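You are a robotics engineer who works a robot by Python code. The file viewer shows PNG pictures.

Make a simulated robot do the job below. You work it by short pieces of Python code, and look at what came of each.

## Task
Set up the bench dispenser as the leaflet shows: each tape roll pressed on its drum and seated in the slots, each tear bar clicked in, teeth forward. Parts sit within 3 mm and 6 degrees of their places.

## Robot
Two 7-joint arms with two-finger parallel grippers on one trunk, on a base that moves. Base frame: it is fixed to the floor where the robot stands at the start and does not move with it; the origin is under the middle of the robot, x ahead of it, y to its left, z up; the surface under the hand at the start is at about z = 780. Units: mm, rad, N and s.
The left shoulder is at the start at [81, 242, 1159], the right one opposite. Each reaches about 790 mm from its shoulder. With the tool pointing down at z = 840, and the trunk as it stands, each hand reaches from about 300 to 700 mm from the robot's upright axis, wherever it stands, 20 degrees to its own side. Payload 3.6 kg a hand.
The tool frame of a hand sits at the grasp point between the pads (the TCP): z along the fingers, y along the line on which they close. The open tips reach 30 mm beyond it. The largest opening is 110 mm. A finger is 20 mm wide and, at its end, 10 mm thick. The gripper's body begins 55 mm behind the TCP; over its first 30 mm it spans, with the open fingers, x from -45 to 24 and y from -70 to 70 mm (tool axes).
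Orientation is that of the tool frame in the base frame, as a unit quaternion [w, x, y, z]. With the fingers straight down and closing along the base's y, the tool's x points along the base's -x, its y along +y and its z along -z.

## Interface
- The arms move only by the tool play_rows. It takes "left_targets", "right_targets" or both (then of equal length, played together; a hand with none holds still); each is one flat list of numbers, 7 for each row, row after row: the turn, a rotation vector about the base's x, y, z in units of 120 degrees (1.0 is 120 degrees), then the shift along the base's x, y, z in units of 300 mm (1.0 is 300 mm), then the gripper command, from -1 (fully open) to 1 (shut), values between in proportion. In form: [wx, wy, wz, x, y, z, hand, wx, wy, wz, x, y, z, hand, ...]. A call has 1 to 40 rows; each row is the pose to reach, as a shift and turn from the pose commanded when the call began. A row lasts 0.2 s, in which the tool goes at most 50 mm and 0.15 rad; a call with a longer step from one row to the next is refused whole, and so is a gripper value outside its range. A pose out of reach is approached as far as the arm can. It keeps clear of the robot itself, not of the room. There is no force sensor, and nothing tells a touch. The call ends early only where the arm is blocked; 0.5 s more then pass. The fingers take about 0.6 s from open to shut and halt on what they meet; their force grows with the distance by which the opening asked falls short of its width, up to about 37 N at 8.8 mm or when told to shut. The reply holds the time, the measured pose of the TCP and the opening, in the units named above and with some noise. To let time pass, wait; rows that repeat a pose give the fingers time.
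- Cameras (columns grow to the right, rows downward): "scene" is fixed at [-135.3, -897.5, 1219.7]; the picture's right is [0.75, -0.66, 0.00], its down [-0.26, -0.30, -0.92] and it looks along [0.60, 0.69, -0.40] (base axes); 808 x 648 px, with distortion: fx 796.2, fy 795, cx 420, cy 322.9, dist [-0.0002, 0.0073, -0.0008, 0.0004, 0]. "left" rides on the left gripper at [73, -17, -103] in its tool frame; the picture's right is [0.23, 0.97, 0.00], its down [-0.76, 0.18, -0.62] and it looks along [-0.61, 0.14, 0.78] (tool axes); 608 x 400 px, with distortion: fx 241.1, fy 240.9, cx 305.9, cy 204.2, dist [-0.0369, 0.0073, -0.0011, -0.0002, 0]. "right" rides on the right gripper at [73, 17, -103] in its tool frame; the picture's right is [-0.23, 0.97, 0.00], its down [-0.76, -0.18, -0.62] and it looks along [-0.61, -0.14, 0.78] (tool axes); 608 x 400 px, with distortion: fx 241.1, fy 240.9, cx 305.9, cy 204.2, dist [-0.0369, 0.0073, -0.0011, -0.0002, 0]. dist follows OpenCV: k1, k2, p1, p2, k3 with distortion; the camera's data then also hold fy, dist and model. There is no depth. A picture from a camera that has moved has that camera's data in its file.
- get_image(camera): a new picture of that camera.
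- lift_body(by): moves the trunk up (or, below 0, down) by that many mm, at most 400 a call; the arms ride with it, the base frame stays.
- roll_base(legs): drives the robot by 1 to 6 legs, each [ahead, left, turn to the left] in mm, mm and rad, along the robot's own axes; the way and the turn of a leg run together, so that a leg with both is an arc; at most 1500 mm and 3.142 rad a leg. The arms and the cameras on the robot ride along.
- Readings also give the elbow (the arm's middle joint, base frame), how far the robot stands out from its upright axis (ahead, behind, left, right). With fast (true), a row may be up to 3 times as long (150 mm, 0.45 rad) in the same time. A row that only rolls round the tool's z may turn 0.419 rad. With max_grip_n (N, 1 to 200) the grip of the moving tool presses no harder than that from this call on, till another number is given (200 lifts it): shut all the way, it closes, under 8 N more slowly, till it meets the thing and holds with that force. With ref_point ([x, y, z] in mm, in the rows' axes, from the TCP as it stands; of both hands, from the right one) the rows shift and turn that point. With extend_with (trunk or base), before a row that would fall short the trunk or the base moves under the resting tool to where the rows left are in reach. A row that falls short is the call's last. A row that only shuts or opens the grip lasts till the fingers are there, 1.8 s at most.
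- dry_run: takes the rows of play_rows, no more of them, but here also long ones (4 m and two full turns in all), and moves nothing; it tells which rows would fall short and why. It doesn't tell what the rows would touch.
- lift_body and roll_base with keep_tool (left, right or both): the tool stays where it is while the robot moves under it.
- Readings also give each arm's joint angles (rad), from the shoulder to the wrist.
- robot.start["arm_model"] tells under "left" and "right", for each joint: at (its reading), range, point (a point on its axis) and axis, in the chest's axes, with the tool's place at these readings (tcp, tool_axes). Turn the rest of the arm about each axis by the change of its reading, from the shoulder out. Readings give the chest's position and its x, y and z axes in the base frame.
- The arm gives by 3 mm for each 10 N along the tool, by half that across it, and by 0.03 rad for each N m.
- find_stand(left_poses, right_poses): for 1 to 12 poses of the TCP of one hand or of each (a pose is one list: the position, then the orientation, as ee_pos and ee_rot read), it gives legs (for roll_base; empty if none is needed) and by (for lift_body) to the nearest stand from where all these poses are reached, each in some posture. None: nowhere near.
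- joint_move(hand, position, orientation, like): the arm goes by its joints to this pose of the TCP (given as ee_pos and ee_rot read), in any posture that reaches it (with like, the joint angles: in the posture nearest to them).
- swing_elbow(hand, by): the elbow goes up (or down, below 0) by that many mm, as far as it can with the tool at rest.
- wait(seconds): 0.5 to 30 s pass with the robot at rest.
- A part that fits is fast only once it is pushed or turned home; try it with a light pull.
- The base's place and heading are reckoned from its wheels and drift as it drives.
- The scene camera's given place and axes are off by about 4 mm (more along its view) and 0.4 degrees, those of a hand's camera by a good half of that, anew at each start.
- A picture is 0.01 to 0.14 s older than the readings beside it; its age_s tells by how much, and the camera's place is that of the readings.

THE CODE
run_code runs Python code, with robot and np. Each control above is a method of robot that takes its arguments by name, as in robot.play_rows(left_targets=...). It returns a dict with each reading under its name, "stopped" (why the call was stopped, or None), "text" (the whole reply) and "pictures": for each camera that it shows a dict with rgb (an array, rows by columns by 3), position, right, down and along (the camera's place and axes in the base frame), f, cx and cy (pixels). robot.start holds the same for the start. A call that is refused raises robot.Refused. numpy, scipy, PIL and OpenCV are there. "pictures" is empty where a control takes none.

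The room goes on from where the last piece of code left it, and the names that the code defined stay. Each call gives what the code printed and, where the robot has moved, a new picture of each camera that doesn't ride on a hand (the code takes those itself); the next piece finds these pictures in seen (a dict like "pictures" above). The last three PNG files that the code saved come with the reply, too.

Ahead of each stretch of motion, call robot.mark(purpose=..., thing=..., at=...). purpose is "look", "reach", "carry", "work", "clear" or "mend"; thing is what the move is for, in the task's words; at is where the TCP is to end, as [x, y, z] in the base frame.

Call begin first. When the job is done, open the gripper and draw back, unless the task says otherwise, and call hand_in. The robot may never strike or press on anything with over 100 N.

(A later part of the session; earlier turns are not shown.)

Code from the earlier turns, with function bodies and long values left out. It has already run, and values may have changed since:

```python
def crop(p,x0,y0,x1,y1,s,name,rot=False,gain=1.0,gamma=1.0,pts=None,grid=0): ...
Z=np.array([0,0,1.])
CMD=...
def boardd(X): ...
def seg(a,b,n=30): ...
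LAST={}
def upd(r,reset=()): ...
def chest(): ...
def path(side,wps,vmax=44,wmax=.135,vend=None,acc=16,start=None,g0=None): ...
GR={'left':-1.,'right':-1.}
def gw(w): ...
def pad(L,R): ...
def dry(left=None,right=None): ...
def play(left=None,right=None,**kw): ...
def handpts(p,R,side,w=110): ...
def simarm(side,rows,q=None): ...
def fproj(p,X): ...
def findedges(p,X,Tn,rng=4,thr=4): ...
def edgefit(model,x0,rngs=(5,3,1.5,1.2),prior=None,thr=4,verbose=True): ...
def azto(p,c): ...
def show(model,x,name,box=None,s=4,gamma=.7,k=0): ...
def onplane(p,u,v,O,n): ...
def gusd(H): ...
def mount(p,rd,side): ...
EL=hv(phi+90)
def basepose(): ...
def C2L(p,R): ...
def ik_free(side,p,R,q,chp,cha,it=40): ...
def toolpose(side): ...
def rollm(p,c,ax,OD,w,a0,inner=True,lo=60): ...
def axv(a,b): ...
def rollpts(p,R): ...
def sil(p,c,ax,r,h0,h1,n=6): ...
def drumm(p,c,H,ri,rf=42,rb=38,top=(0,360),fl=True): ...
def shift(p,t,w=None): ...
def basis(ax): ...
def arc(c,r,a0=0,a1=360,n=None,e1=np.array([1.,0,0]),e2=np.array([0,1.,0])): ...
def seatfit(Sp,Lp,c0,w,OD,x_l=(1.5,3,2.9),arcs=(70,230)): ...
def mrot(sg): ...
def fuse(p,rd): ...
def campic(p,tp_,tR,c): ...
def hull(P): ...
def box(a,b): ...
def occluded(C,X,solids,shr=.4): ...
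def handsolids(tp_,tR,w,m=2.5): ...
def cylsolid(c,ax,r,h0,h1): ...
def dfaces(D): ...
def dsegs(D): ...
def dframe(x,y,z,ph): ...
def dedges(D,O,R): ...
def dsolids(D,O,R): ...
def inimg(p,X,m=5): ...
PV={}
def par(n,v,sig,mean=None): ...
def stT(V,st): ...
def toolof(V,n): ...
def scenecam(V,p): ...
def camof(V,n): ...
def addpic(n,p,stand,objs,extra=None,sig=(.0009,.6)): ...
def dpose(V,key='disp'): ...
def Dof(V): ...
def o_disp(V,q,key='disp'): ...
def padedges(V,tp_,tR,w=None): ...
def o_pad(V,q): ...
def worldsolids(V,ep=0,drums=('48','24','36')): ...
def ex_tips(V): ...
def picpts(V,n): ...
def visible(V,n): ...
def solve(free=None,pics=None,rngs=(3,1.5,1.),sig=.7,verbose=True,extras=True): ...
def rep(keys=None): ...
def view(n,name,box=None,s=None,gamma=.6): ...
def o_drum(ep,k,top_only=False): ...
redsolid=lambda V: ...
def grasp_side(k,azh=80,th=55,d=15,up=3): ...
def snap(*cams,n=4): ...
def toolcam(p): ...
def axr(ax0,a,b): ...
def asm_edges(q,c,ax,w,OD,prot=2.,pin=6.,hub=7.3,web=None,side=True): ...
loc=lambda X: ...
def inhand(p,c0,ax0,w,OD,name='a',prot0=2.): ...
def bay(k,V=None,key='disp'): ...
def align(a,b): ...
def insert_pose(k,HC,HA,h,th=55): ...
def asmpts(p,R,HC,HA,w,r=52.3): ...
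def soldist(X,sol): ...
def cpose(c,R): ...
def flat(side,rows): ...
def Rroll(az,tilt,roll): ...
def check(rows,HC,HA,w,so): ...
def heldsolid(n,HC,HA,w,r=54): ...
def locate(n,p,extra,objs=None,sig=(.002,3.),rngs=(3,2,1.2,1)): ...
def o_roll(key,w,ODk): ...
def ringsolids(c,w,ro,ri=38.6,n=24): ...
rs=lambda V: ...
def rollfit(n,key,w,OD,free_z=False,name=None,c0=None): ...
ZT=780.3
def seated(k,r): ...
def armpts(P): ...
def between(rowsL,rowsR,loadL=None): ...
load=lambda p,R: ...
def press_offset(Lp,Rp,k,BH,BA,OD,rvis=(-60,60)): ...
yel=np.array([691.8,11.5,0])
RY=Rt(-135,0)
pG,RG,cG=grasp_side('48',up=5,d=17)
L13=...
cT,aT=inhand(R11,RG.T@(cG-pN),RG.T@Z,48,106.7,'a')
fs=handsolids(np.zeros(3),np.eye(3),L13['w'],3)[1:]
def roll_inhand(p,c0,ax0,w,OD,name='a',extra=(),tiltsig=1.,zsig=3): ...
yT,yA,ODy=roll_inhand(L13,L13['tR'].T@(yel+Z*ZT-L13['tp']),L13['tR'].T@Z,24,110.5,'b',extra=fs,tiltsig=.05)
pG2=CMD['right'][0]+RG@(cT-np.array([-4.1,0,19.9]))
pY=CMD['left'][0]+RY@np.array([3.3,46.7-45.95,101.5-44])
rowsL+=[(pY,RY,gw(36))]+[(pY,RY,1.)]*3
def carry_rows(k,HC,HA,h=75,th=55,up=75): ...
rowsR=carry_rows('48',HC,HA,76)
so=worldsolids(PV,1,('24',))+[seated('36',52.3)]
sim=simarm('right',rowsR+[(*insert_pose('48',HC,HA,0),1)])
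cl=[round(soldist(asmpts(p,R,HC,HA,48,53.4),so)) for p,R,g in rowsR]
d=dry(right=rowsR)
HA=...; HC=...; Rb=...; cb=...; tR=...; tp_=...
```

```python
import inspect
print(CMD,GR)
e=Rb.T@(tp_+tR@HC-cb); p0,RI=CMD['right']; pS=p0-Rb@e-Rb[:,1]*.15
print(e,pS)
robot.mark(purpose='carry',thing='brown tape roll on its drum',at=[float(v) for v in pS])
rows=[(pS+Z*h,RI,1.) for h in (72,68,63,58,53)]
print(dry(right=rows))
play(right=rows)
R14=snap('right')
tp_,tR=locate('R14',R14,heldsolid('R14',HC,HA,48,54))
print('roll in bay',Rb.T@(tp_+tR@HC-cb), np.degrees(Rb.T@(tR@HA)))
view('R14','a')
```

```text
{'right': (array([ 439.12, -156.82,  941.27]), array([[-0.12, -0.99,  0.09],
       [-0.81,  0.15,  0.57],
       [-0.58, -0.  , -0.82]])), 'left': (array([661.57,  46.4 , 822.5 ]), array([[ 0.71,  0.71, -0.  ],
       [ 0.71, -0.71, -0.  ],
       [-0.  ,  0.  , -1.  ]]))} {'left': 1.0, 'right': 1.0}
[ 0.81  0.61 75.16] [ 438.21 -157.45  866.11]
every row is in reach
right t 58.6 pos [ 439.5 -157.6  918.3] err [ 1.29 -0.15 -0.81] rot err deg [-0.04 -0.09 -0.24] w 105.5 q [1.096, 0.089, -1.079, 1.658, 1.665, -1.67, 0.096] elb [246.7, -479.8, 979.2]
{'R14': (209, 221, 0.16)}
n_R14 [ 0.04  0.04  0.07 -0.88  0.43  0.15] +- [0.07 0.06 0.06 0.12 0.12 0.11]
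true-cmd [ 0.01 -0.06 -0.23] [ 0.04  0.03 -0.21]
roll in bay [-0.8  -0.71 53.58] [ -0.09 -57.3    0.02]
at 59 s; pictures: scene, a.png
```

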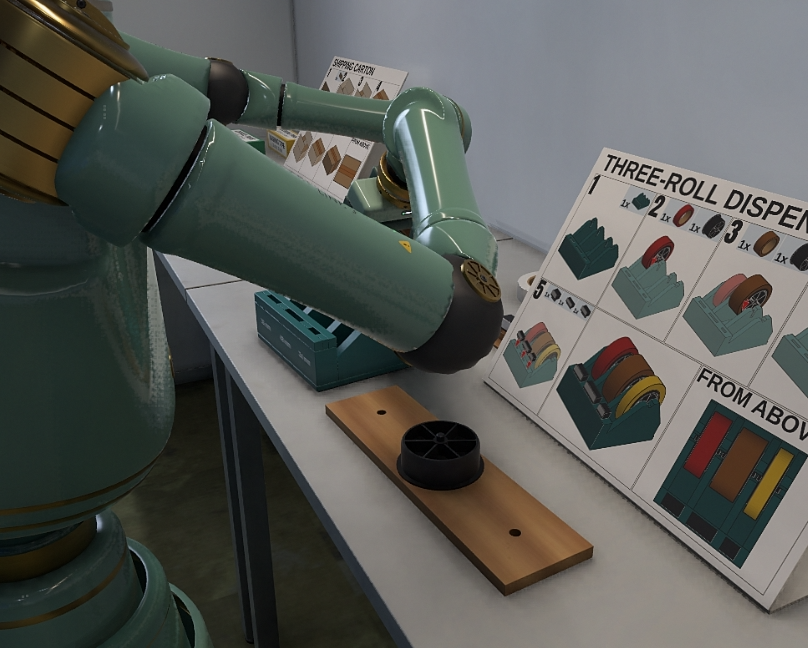

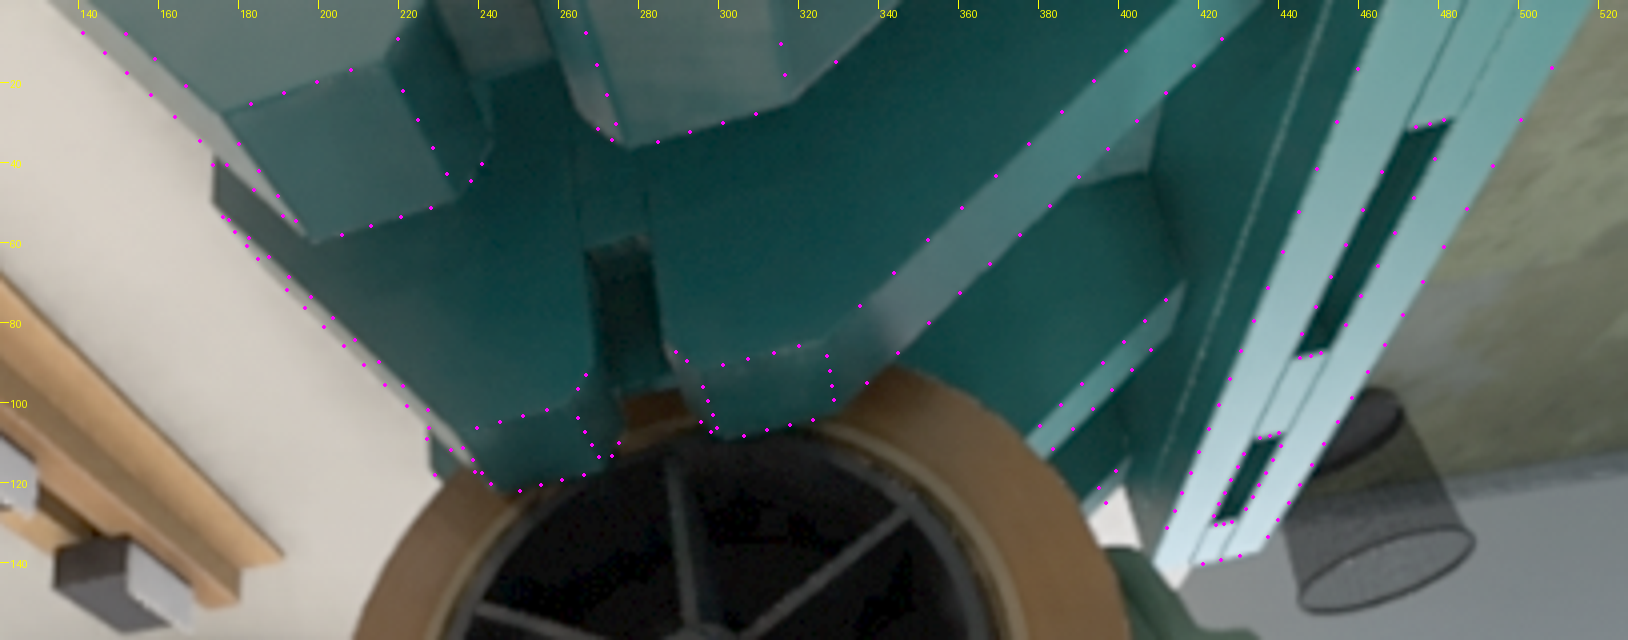

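```python
pS2=pS+Rb[:,0]*.6+Rb[:,1]*.4
rows=path('right',[(pS2+Z*42,RI,1.),(pS2-Z*1.8,RI,1.)],vmax=13,acc=8,vend=3)
print([np.round(r[0],1) for r in rows])
play(right=rows)
R15=snap('right')
tp_,tR=locate('R15',R15,heldsolid('R15',HC,HA,48,54))
print('roll in bay',Rb.T@(tp_+tR@HC-cb), np.degrees(Rb.T@(tR@HA)))
view('R15','a')
from PIL import Image
Image.fromarray(R15['rgb'].astype(np.uint8)).resize((1216,800),Image.LANCZOS).save('b.png')
```

```text
[array([ 438.6, -157.3,  912.3]), array([ 438.9, -157.1,  900.8]), array([ 438.9, -157.1,  889.2]), array([ 438.9, -157.1,  879.3]), array([ 438.9, -157.1,  871.9]), array([ 438.9, -157.1,  866.9]), array([ 438.9, -157.1,  864.3])]
right t 60.3 pos [ 440.4 -158.2  867.1] err [ 1.54 -1.05  2.79] rot err deg [-0.03  0.02 -0.04] w 105.5 q [0.998, 0.087, -1.098, 1.585, 1.559, -1.578, -0.04] elb [230.4, -476.2, 956.0]
{'R15': (188, 209, 0.2)}
n_R15 [ 0.03  0.02  0.08  0.14  0.63 -0.7 ] +- [0.06 0.05 0.06 0.09 0.1  0.08]
true-cmd [0.67 0.1  1.11] [ 0.08  0.03 -0.05]
roll in bay [ 0.39 -0.04  0.14] [  0.06 -57.3   -0.03]
at 60 s; pictures: scene, a.png, b.png
```

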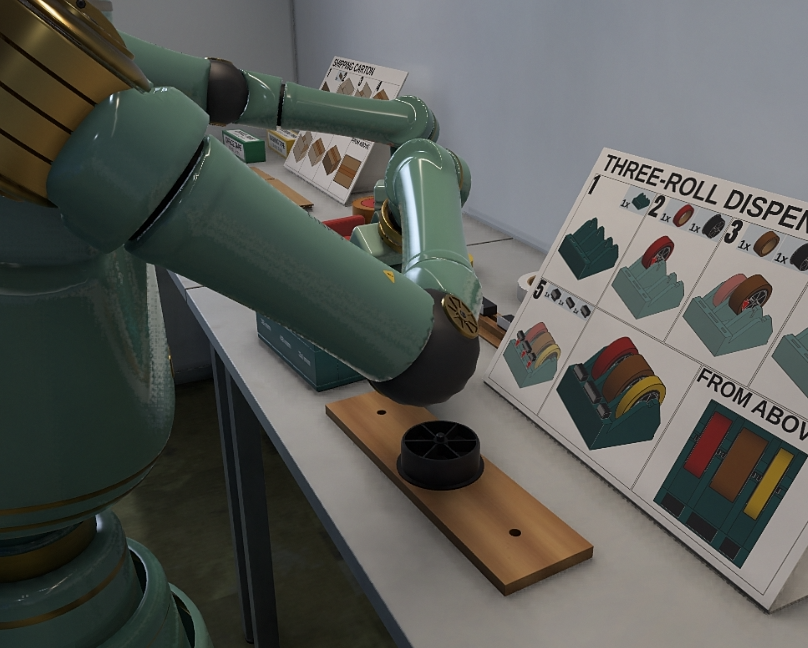

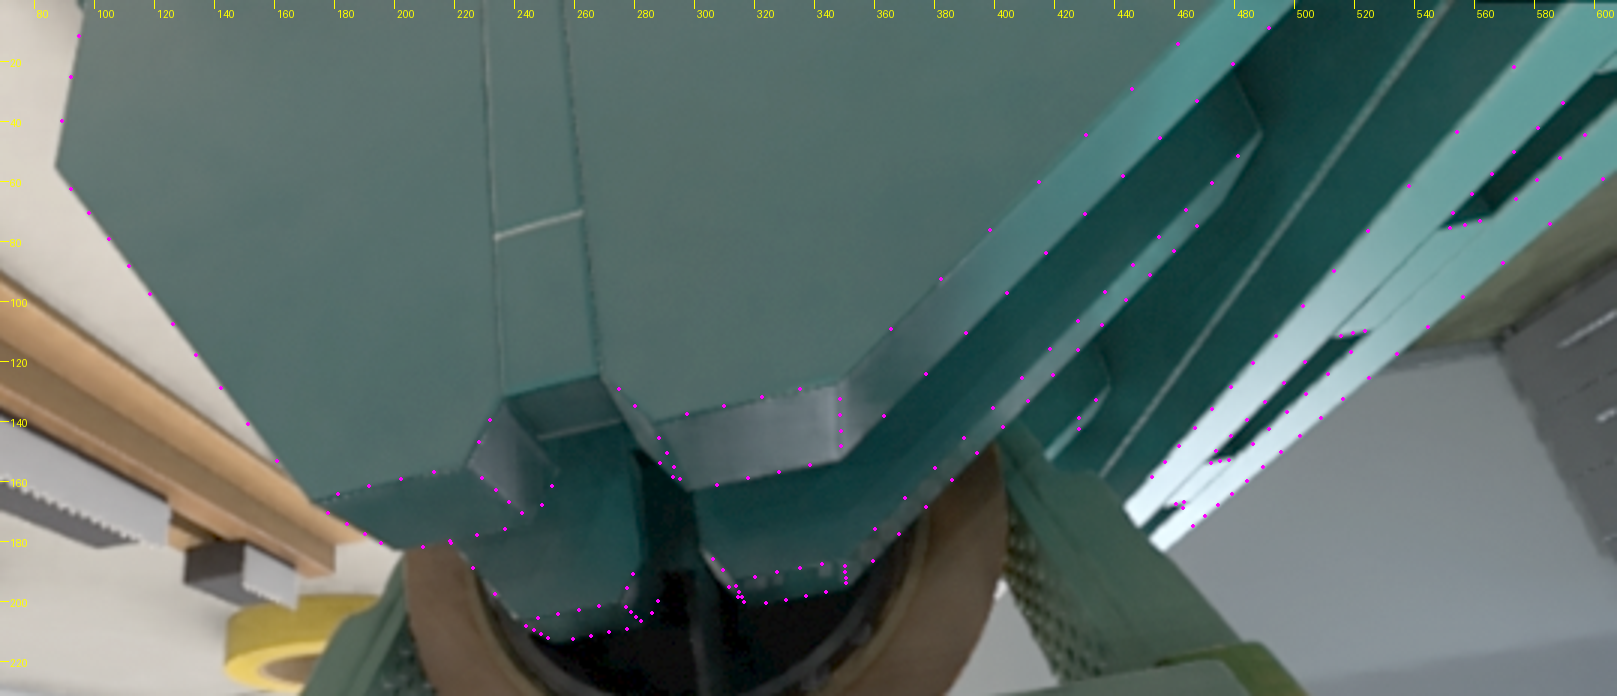

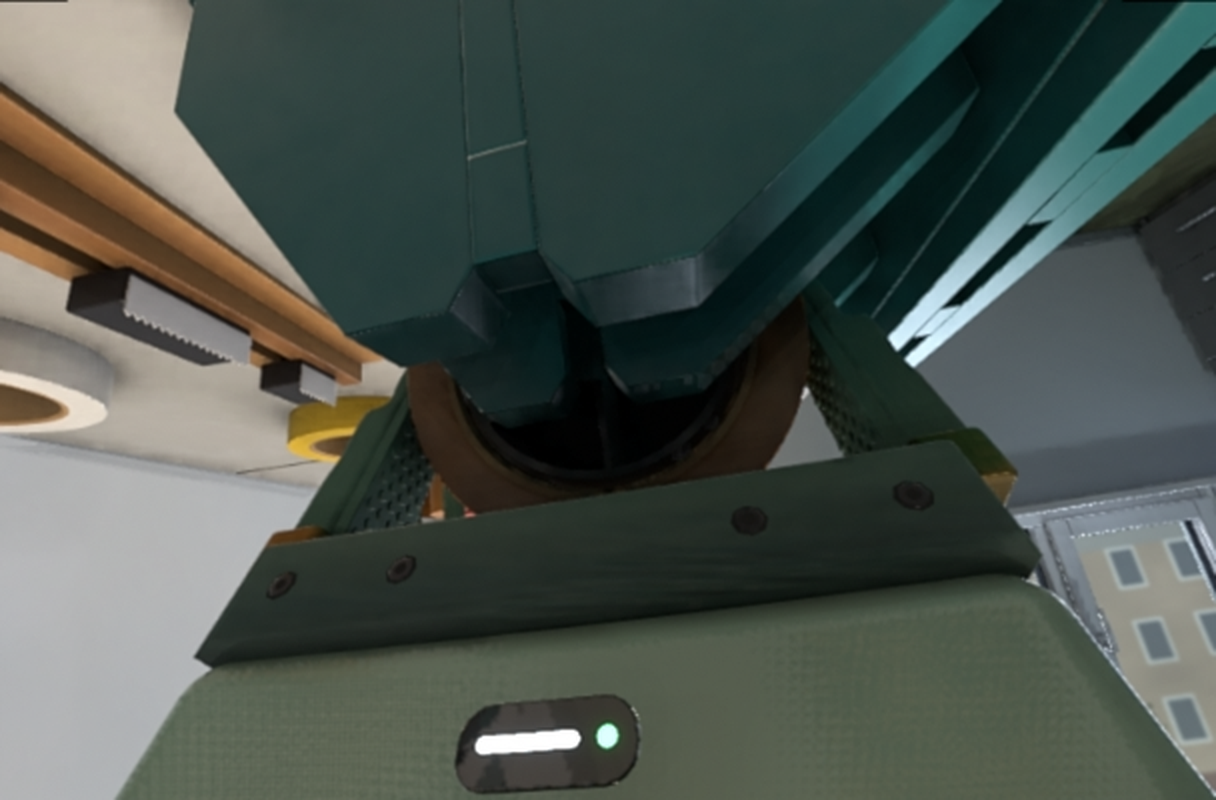

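```python
print(LAST.keys() if isinstance(LAST,dict) else type(LAST))
L15=snap('left')
print(L15['w'])
c0=np.array([0,45.95,44.])
BH,BA,ODY=roll_inhand(L15,c0,np.array([0,0,-1.]),24,110.3,extra=handsolids(np.zeros(3),np.eye(3),L15['w'],3)[1:])
Image.fromarray(L15['rgb'].astype(np.uint8)).resize((1216,800),Image.LANCZOS).save('b.png')
print({k:np.round(v,2) for k,v in PV.items() if not k.startswith('n_')})
```

```text
dict_keys(['stopped', 'text', 'time', 'left_ee_pos', 'left_ee_rot', 'left_gripper_width', 'left_joint angles', 'left_elbow', 'right_ee_pos', 'right_ee_rot', 'right_gripper_width', 'right_joint angles', 'right_elbow', "right joints allow a turn about the tool's z of", 'trunk travel left (down, up)', 'robot x, y, heading', 'stands out', 'chest position', 'chest axes'])
17.1
n 50 of 46 med 0.07 rms 0.17 sd [0.12 0.16 0.21 0.   0.   0.07]
n 134 of 135 med 0.13 rms 0.3 sd [0.1  0.13 0.2  0.   0.   0.13]
underside [-0.94 46.31 44.78] was [ 0.   45.95 44.  ] tilt [ 0.2  -0.03] OD 110.28554813484762
{'cal_scene': array([-0.  ,  0.  ,  0.  ,  0.5 ,  2.15,  1.05]), 'cal_left': array([ 0.  ,  0.  , -0.  , -0.24, -0.76,  8.97]), 'cal_right': array([ 0.  ,  0.  , -0.  ,  1.61, -2.48, -2.43]), 'stA': array([-1.1 ,  1.05,  0.  ]), 'stL': array([-1.61, -0.35, -0.01]), 'disp': array([ 442.4 , -136.47,   -8.61]), 'zt': array([780.38]), 'D': array([ 13.77,   6.08,  92.04,  24.11,   8.32,   4.78,  86.32,  97.35,  37.57,  61.71,  38.12, 124.74,  64.01, 114.88, 107.52,   1.62,   1.47,   1.45]), 'dr048': array([ 323.44, -305.16]), 'dr148': array([ 323.4, -305.3]), 'dr024': array([ 302.88, -421.48]), 'dr124': array([ 302.96, -421.57]), 'dr036': array([ 282.34, -537.69]), 'dr136': array([ 282.9 , -539.29]), 'drum': array([10.34, 33.91, 42.01, 37.47,  4.02]), 'pad': array([ 9.49, 29.92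, 55.39]), 'rim': array([35.81]), 'core': array([41.12]), 'OD36': array([104.52]), 'OD48': array([104.95]), 'OD24': array([109.03]), 'brown': array([473.2,  63.4]), 'yellow': array([691.07,  10.5 ])}
at 60 s; pictures: a.png, b.png
```

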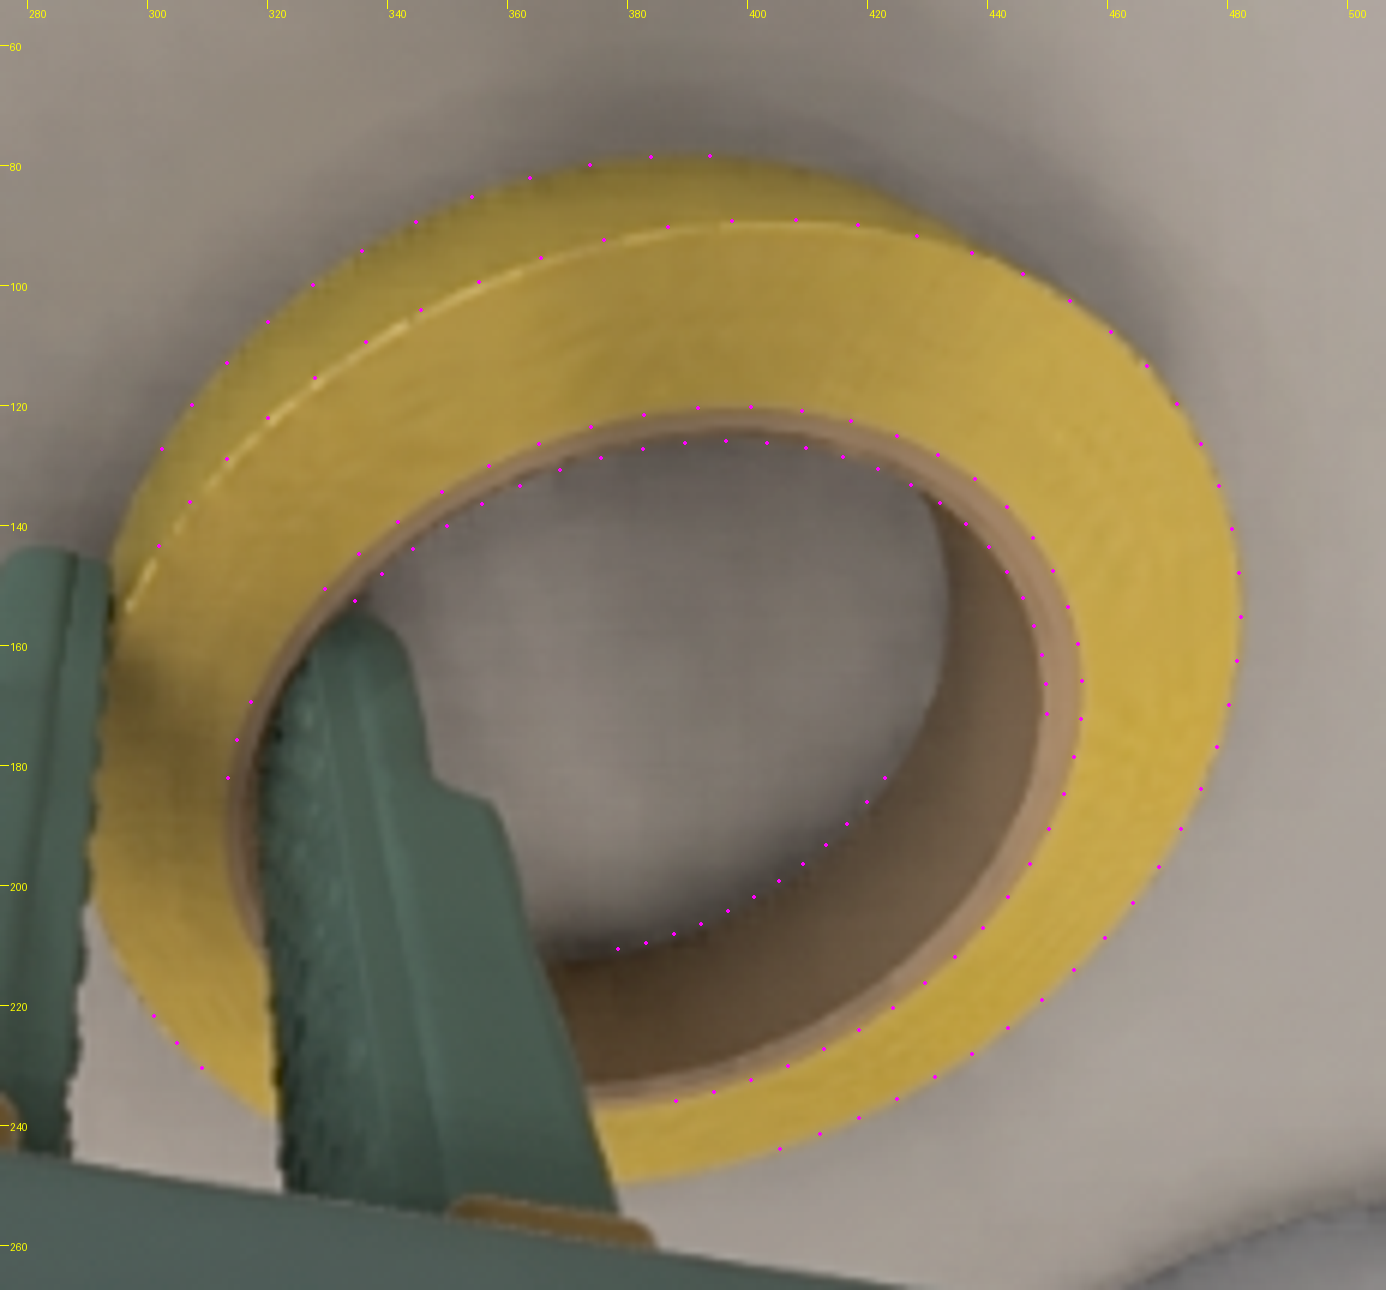

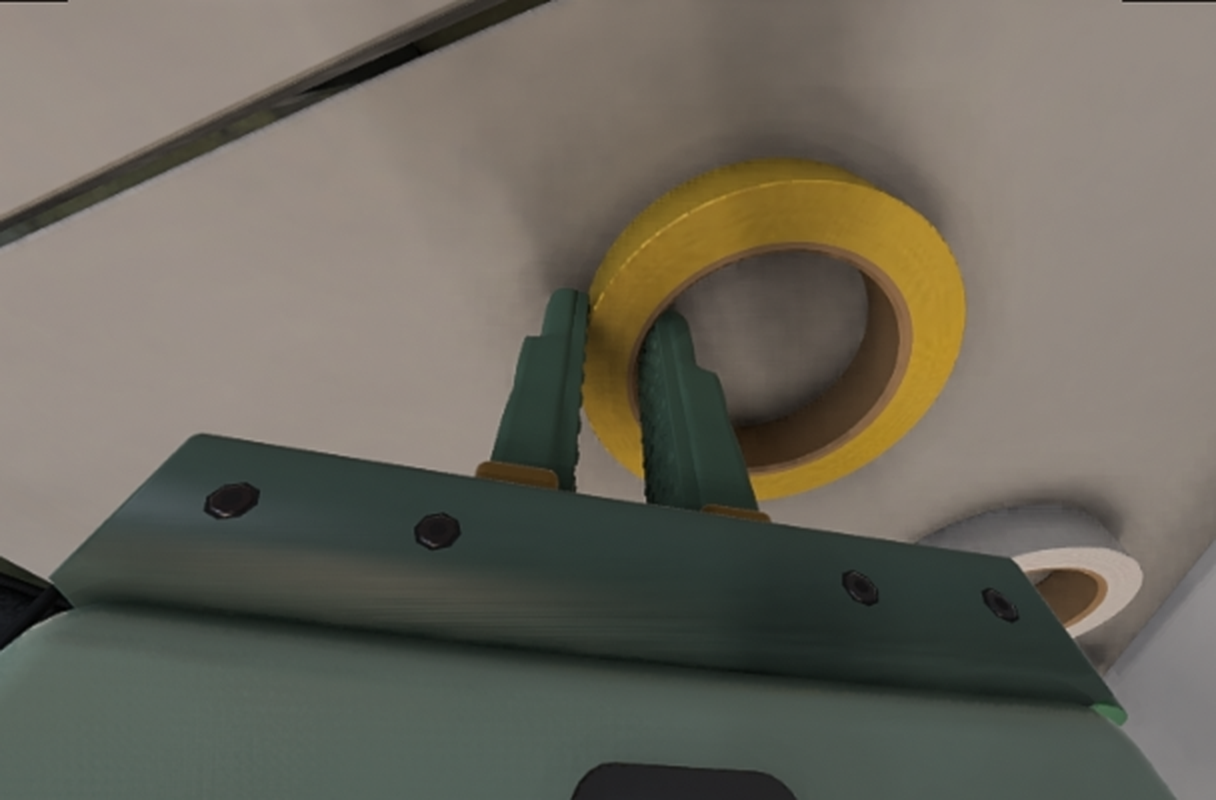

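```python
p0,RI=CMD['right']
pG,RG,cG=grasp_side('24',80,58,15,3)
pW=pG-RG[:,2]*165+Z*15
pw1=p0+Z*1.5-RI[:,2]*95+Z*15
rowsR=[(p0+Z*1.5,RI,-1.)]*2+path('right',[(pw1,RI,-1.),(np.array([345,-400,975.]),Rroll(78,46,-95),-1.),(pW,RG,-1.)],start=(p0+Z*1.5,RI),g0=-1.,wmax=.148)
print(len(rowsR),pW)
pY,RY=CMD['left']
dY=np.r_[PV['dr124'],ZT+10.2]
BHt=np.array([BH[0],BH[1],43.])
pH=dY+Z*(28+13)-RY@BHt
rL=path('left',[(pY+Z*70,RY,1.),(np.array([560,-60,975.]),RY,1.),(np.array([385,-260,975.]),RY,1.),(pH+Z*50,RY,1.),(pH,RY,1.)],vend=10)
print(len(rL),pH)
loadL=lambda p,R: np.vstack([arc(p+R@BHt+Z*h,55.2,n=24)[0] for h in(0,24)])
sol=worldsolids(PV,1,('24',))+[seated('36',53),seated('48',54)]
for lag in (6,8,10,12):
    rowsL=[(pY,RY,1.)]*lag+rL
    print(lag,between(rowsL,rowsR,loadL))
print([round(soldist(np.vstack([loadL(p,R),handpts(p,R,'left',17)]),sol)) for p,R,g in rL])
print([round(boardd(np.vstack([loadL(p,R),handpts(p,R,'left',17)])).min()) for p,R,g in rL])
print([round(soldist(handpts(p,R,'right'),sol[:-1]),1) for p,R,g in rowsR])
print([round(boardd(np.vstack([handpts(p,R,'right'),armpts(P)])).min()) for (p,R,g),(q,e,P) in zip(rowsR,simarm('right',rowsR))])
print(dry(left=[(pY,RY,1.)]*8+rL,right=rowsR))
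```

```text
28 [ 276.45 -571.9   917.89]
20 [ 270.88 -388.15  874.5 ]
6 [182, 182, 190, 201, 220, 249, 275, 301, 304, 291, 277, 249, 219, 189, 160, 131, 102, 73, 49, 35, 27, 23, 27, 39, 53, 68, 81, 85]
8 [182, 182, 190, 201, 220, 249, 274, 300, 326, 338, 349, 323, 297, 271, 242, 213, 183, 154, 126, 102, 78, 60, 49, 42, 42, 60, 76, 85]
10 [182, 182, 190, 201, 220, 249, 274, 300, 323, 332, 345, 361, 370, 345, 321, 295, 266, 237, 209, 183, 158, 134, 113, 97, 85, 75, 67, 72, 80, 85]
12 [182, 182, 190, 201, 220, 249, 274, 300, 323, 332, 343, 355, 370, 385, 387, 371, 347, 319, 293, 266, 241, 215, 192, 172, 154, 139, 122, 97, 73, 72, 80, 85]
[106, 106, 97, 91, 76, 66, 57, 42, 32, 27, 26, 44, 58, 52, 86, 77, 66, 42, 23, 18]
[329, 325, 307, 271, 237, 205, 172, 138, 108, 84, 70, 68, 78, 88, 99, 109, 118, 110, 101, 96]
[np.float64(6.8), np.float64(6.8), np.float64(13.0), np.float64(21.3), np.float64(47.3), np.float64(52.8), np.float64(48.1), np.float64(46.8), np.float64(55.0), np.float64(77.6), np.float64(99.2), np.float64(88.5), np.float64(87.5), np.float64(87.4), np.float64(88.0), np.float64(87.4), np.float64(82.2), np.float64(77.1), np.float64(73.1), np.float64(70.3), np.float64(68.6), np.float64(67.8), np.float64(68.0), np.float64(72.3), np.float64(81.1), np.float64(87.5), np.float64(91.9), np.float64(95.7)]
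[99, 99, 98, 100, 102, 98, 91, 87, 88, 90, 96, 103, 111, 119, 129, 138, 146, 154, 156, 153, 149, 141, 133, 126, 120, 115, 112, 110]
every row is in reach
at 60 s; pictures: scene
```

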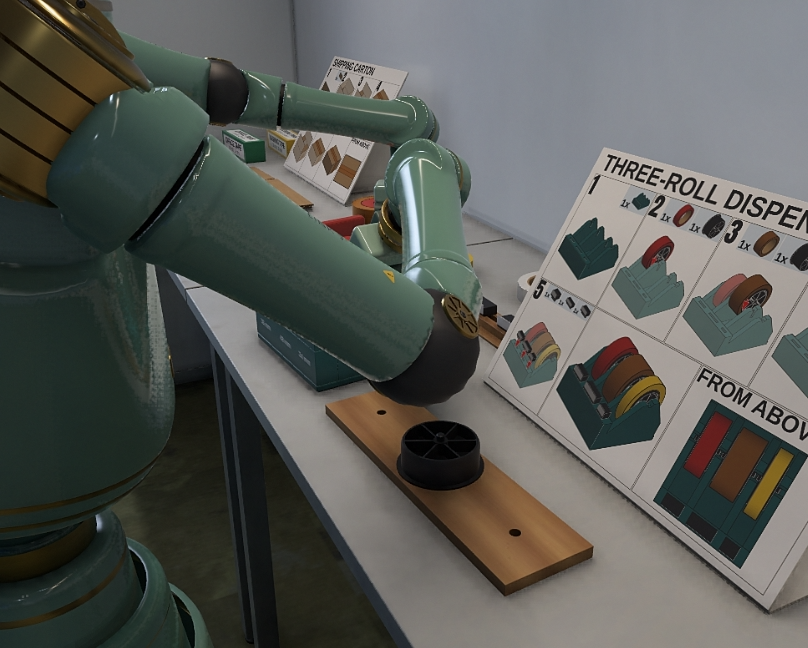

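```python
robot.mark(purpose='clear',thing='brown tape roll on its drum',at=[float(v) for v in pw1])
rows=[(p0+Z*1.5,RI,-1.)]*2+path('right',[(pw1,RI,-1.)],start=(p0+Z*1.5,RI),g0=-1.)
play(right=rows)
R16=snap('right')
print(R16['w'])
tp_,tR=locate('R16',R16,lambda V:[seated('36',53),seated('48',54)])
c,Rb=bay('48')
q=camof(PV,'R16')
X=np.vstack([arc(c-Rb[:,1]*23.3,53.8,n=60,**basis(Rb[:,1]))[0],arc(c-Rb[:,1]*26,35.8,n=40,**basis(Rb[:,1]))[0]])
crop(R16,150,0,450,260,4,'a',gamma=.7,pts=fproj(q,X))
```

```text
right t 62.2 pos [ 431.4 -209.7  960.6] err [0.72 1.85 2.34] rot err deg [-0.03  0.02 -0.04] w 110.2 q [1.171, 0.234, -1.03, 1.785, 1.834, -1.737, 0.147] elb [246.2, -526.5, 1003.9]
110.2
{'R16': (289, 295, 0.17)}
n_R16 [ 0.05  0.01 -0.02  0.2   0.5  -1.2 ] +- [0.07 0.07 0.06 0.2  0.2  0.17]
true-cmd [0.17 1.58 0.8 ] [ 0.11  0.08 -0.13]
at 62 s; pictures: scene, a.png
```

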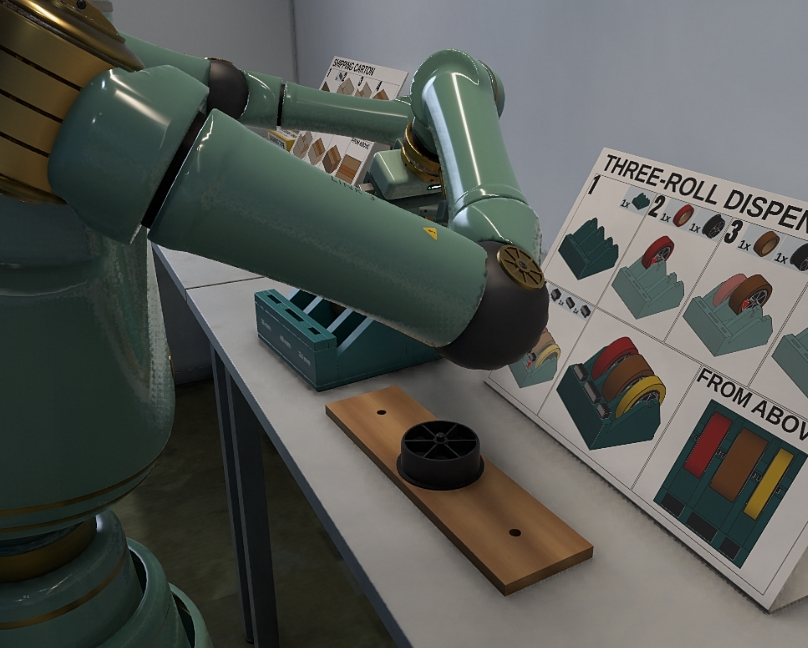

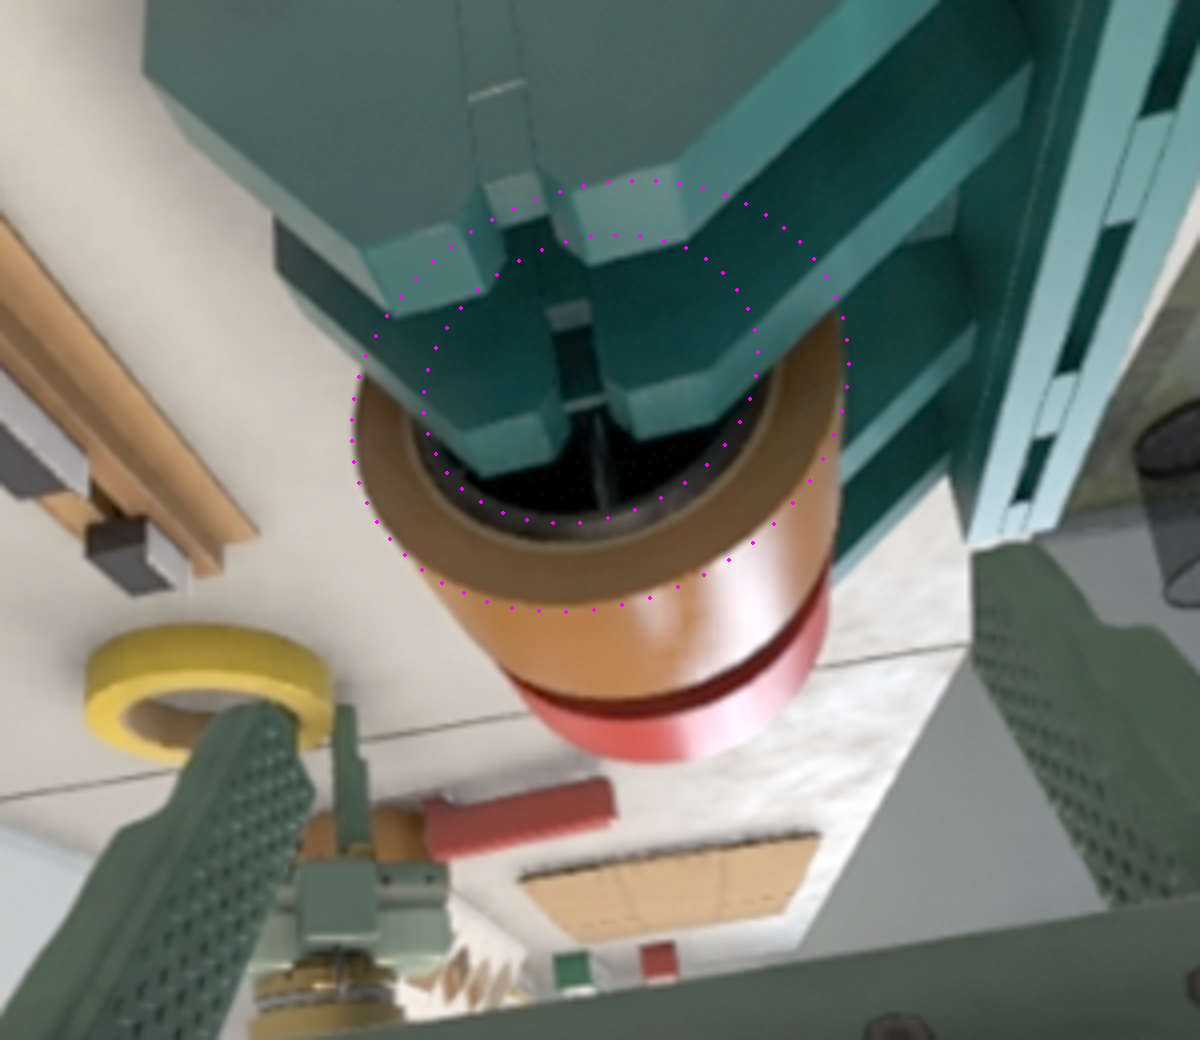

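```python
rowsR=path('right',[(np.array([345,-400,975.]),Rroll(78,46,-95),-1.),(pW,RG,-1.)],wmax=.148)
for lag in (5,6,7):
    b=between([(pY,RY,1.)]*lag+rL,rowsR,loadL);print(lag,len(rowsR),min(b))
lag=next(l for l in range(4,12) if min(between([(pY,RY,1.)]*l+rL,rowsR,loadL))>=55)
rowsL=[(pY,RY,1.)]*lag+rL
print(lag,min(soldist(handpts(p,R,'right'),sol) for p,R,g in rowsR))
d=dry(left=rowsL,right=rowsR);print(d)
if d.startswith('every'):
    robot.mark(purpose='carry',thing='yellow tape roll',at=[float(v) for v in pH])
    play(left=rowsL,right=rowsR)
    L16,R17=snap('left','right')
    BH,BA,ODY=roll_inhand(L16,BH,np.array([0,0,-1.]),24,110.3,name='c',extra=handsolids(np.zeros(3),np.eye(3),L16['w'],3)[1:])
    off,ax=press_offset(L16,R17,'24',BH,BA,ODY)
```

```text
5 24 55
6 24 67
7 24 72
5 42.825927733097046
every row is in reach
left t 68.3 pos [ 270.7 -390.2  874.2] err [-0.18 -2.05 -0.3 ] rot err deg [-0.13  0.32 -0.08] w 17.1 q [1.588, -0.26, -1.744, 1.524, 1.955, -1.714, 0.257] elb [387.3, -126.9, 1106.9]
right t 68.3 pos [ 277.2 -570.9  917.4] err [ 0.75  1.   -0.49] rot err deg [ 0.01 -0.   -0.21] w 110.2 q [0.759, 1.398, -0.913, 1.752, 2.854, -1.468, 1.864] elb [-25.0, -712.9, 1106.5]
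n 50 of 46 med 0.12 rms 0.35 sd [0.12 0.22 0.29 0.   0.   0.07]
n 130 of 133 med 0.15 rms 0.37 sd [0.12 0.16 0.24 0.   0.   0.16]
underside [-1.01 46.13 44.5 ] was [-0.94 46.31 44.78] tilt [0.23 0.07] OD 110.35072357128658
n 147 of 155 med 0.13 rms 0.22 sd [0.09 0.11 0.15 0.09 0.3  0.33]
drum [ 303.51 -423.17  790.15    1.01   -3.12    1.81] roll underside [ 302.31 -422.97  828.5 ] offset [-1.2   0.2  38.35] tilt [ 0.18 -0.07]
at 68 s; pictures: scene, c.png, a.png, b.png
```

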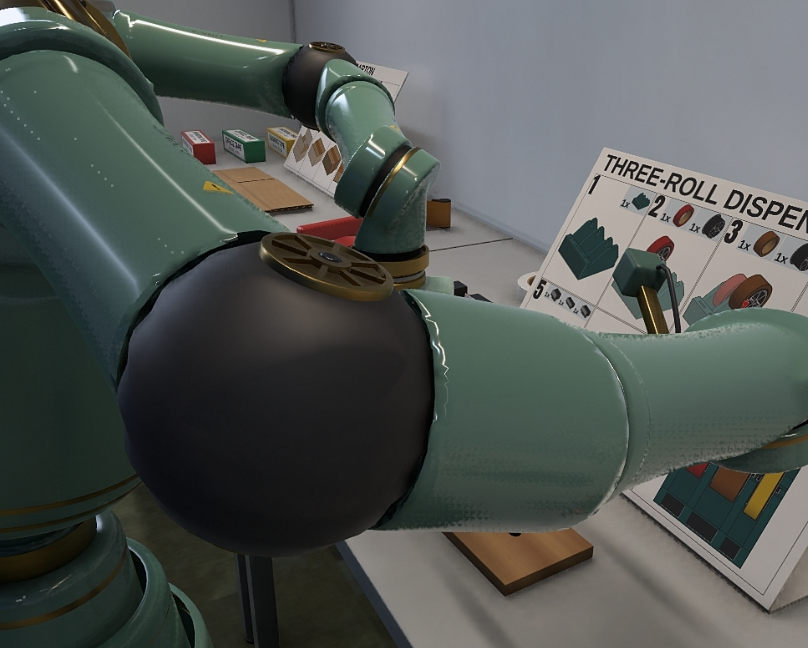

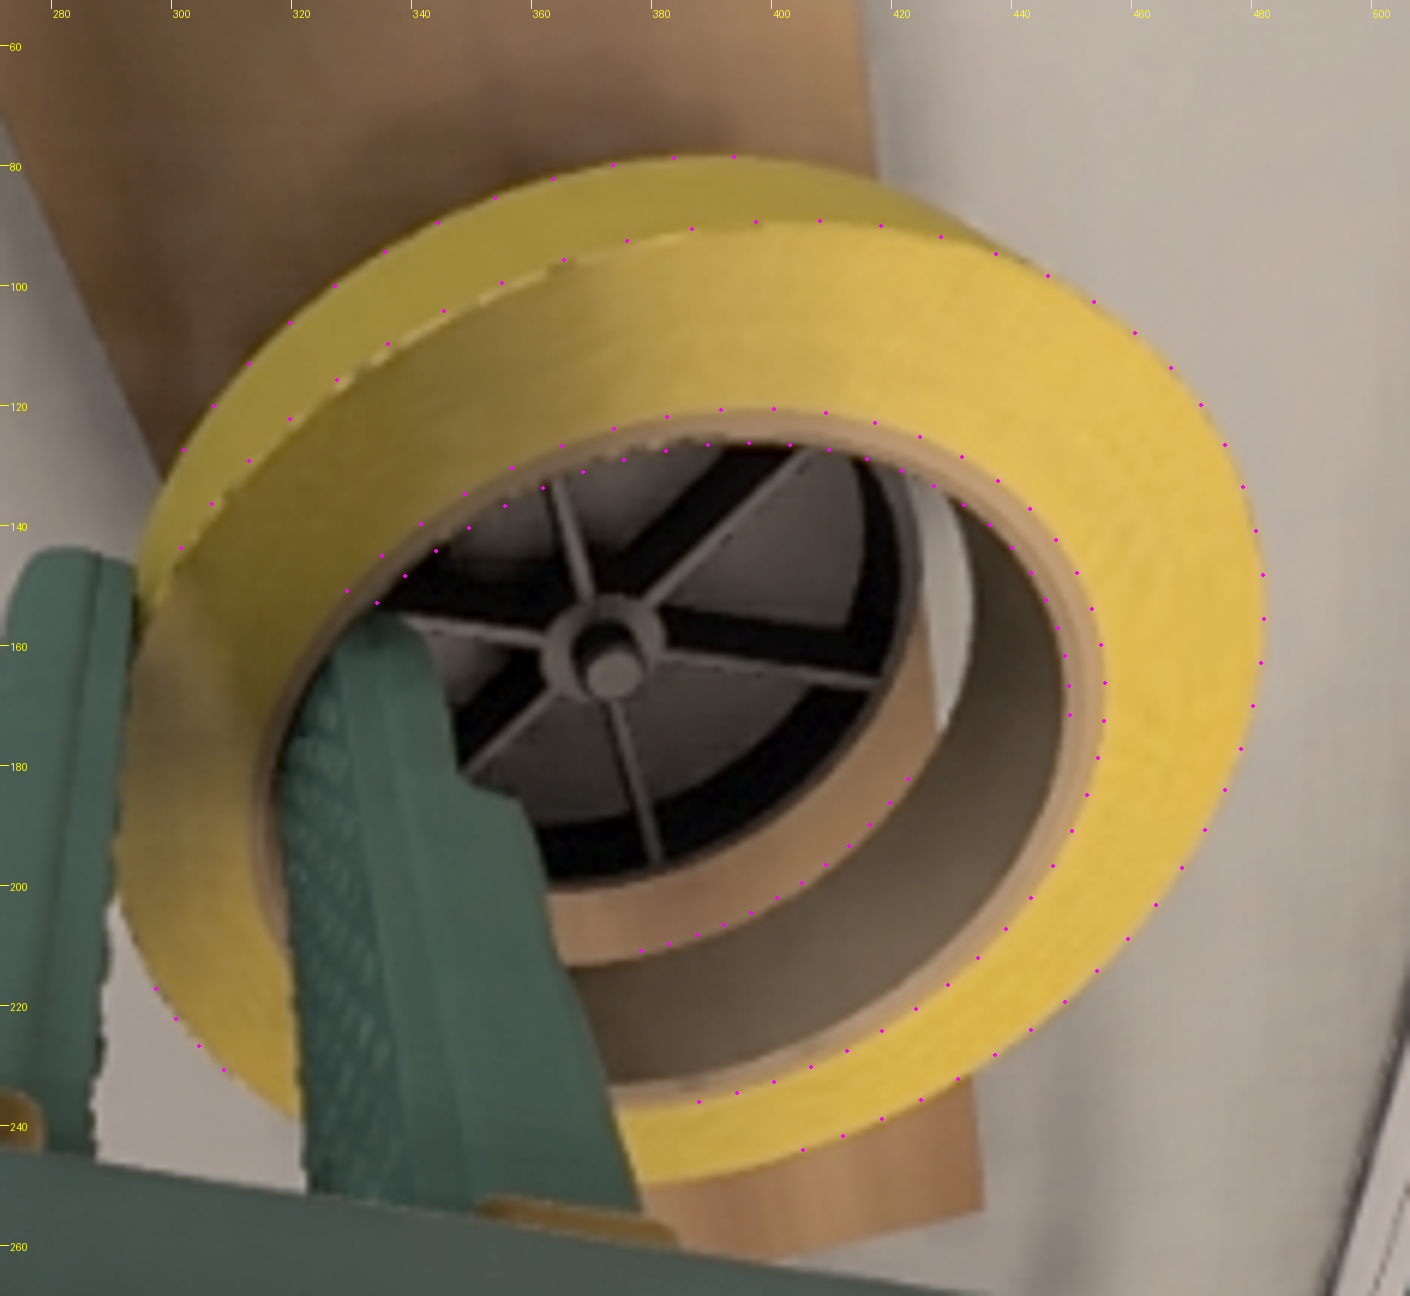

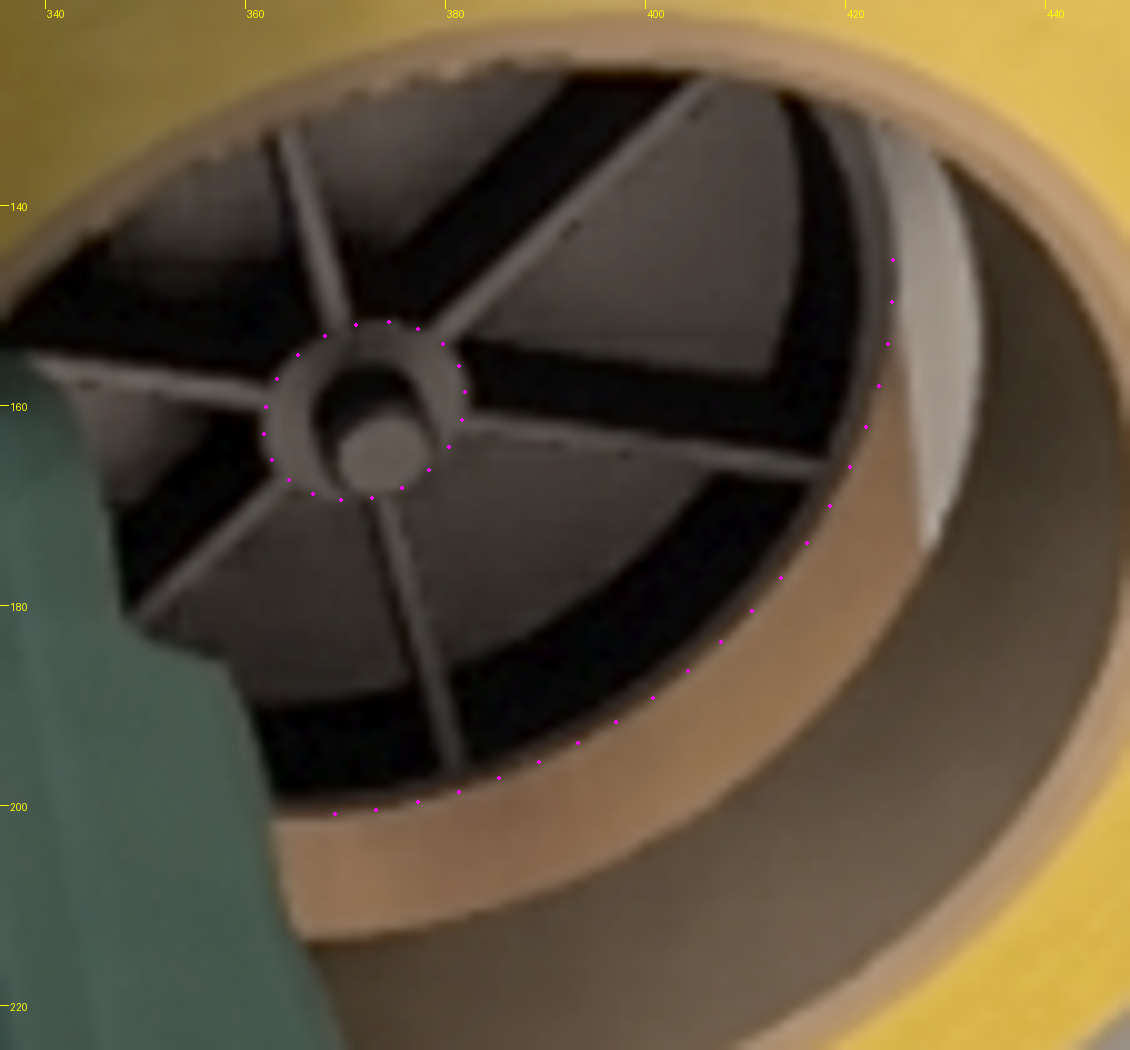

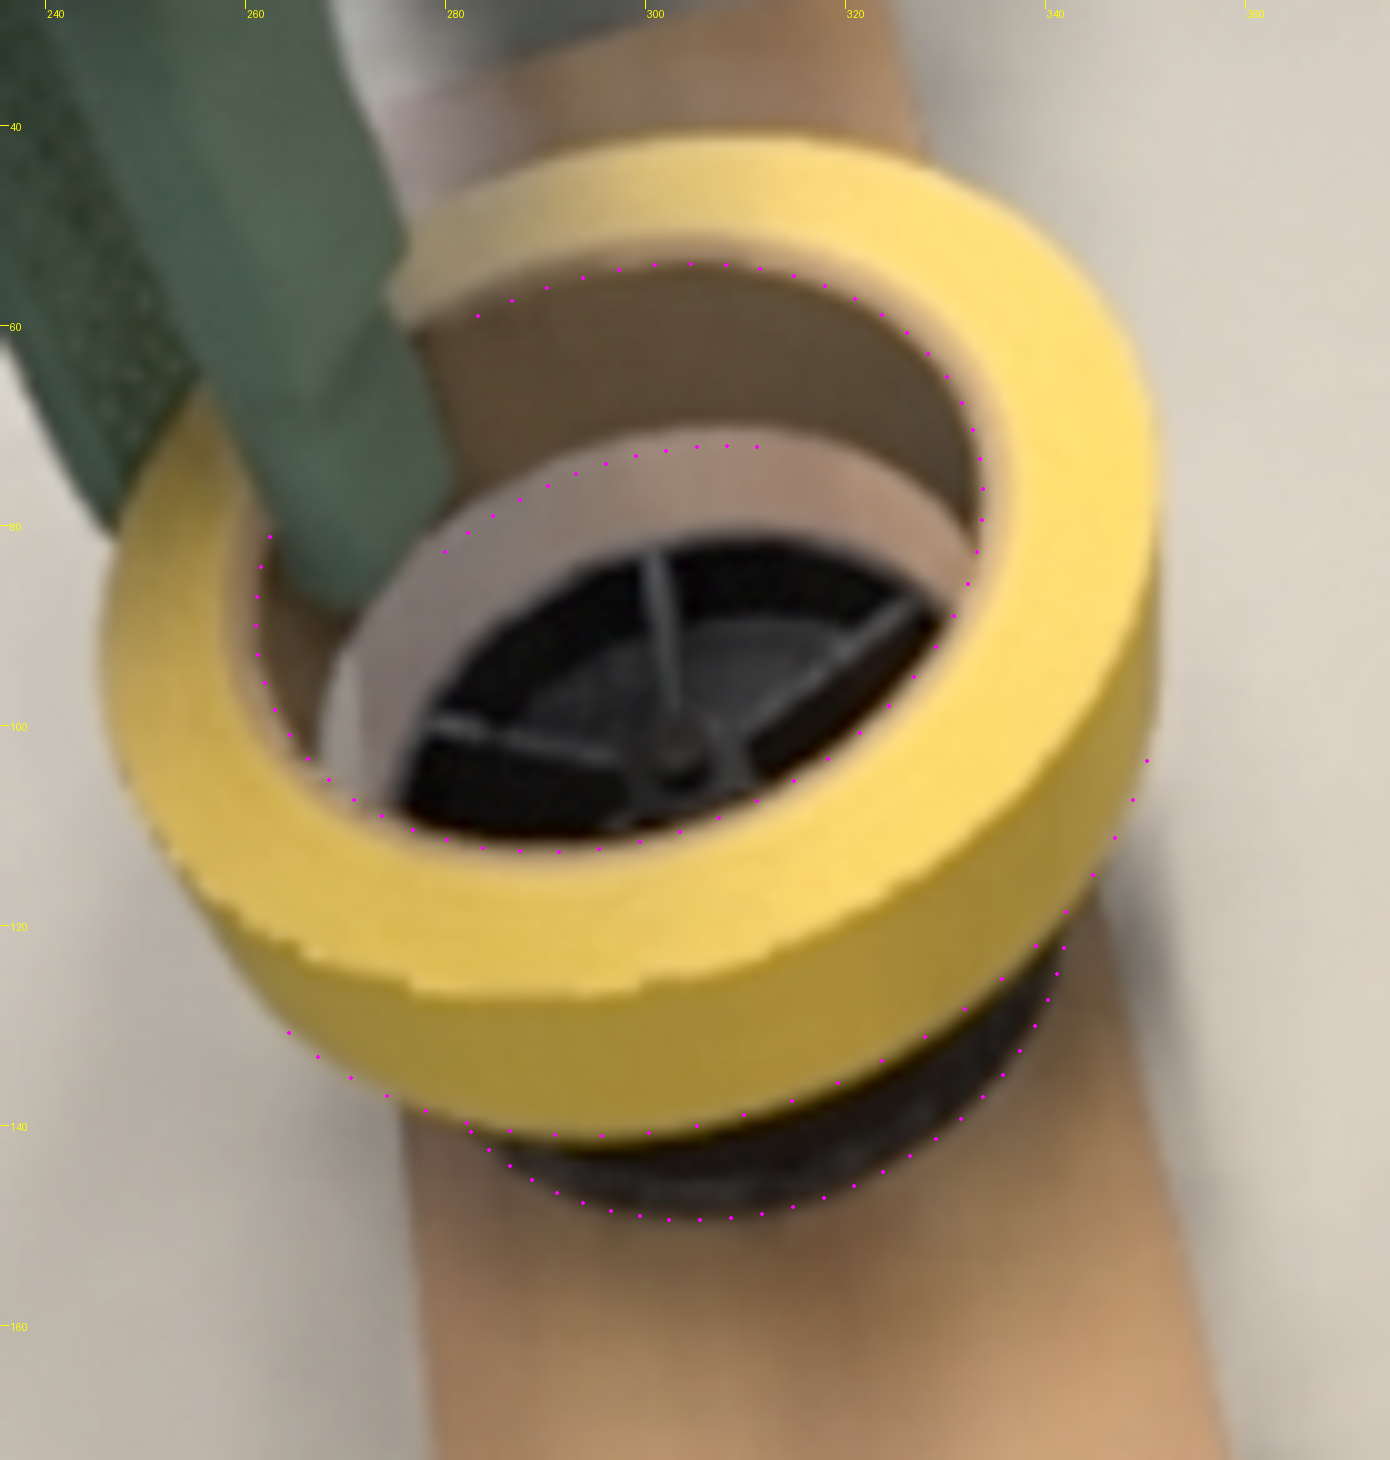

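```python
pL,_=CMD['left']
pD=pL-np.array([off[0]*.85,off[1]*.85,0])-Z*(off[2]-28+11.5)
print(pD)
robot.mark(purpose='carry',thing='yellow tape roll onto its drum',at=[float(v) for v in pD])
rows=[(pD+Z*h,RY,1.) for h in (18,13.5,9.5,5.5,2,0)]
play(left=rows)
L17,R18=snap('left','right')
BH2,BA2,_=roll_inhand(L17,BH,np.array([0,0,-1.]),24,110.3,name='c',extra=handsolids(np.zeros(3),np.eye(3),L17['w'],3)[1:])
off2,ax=press_offset(L17,R18,'24',BH2,BA2,ODY)
import os;os.remove('c.png')
```

```text
[ 271.9  -388.32  852.65]
left t 69.8 pos [ 271.1 -389.8  852.4] err [-0.8  -1.48 -0.25] rot err deg [-0.03  0.36  0.03] w 17.1 q [1.541, -0.26, -1.772, 1.494, 1.902, -1.688, 0.229] elb [385.7, -125.5, 1093.4]
n 50 of 46 med 0.12 rms 0.29 sd [0.12 0.25 0.33 0.   0.   0.07]
n 120 of 133 med 0.15 rms 0.26 sd [0.12 0.16 0.23 0.   0.   0.16]
underside [-0.93 46.07 44.45] was [-1.01 46.13 44.5 ] tilt [0.36 0.05] OD 110.2373167578068
n 115 of 128 med 0.12 rms 0.35 sd [0.12 0.47 0.52 0.1  0.3  0.39]
drum [ 302.38 -426.96  783.26    0.16   -2.54    1.89] roll underside [ 303.14 -422.59  806.7 ] offset [ 0.76  4.36 23.45] tilt [ 0.15 -0.21]
at 70 s; pictures: scene, a.png, b.png
```

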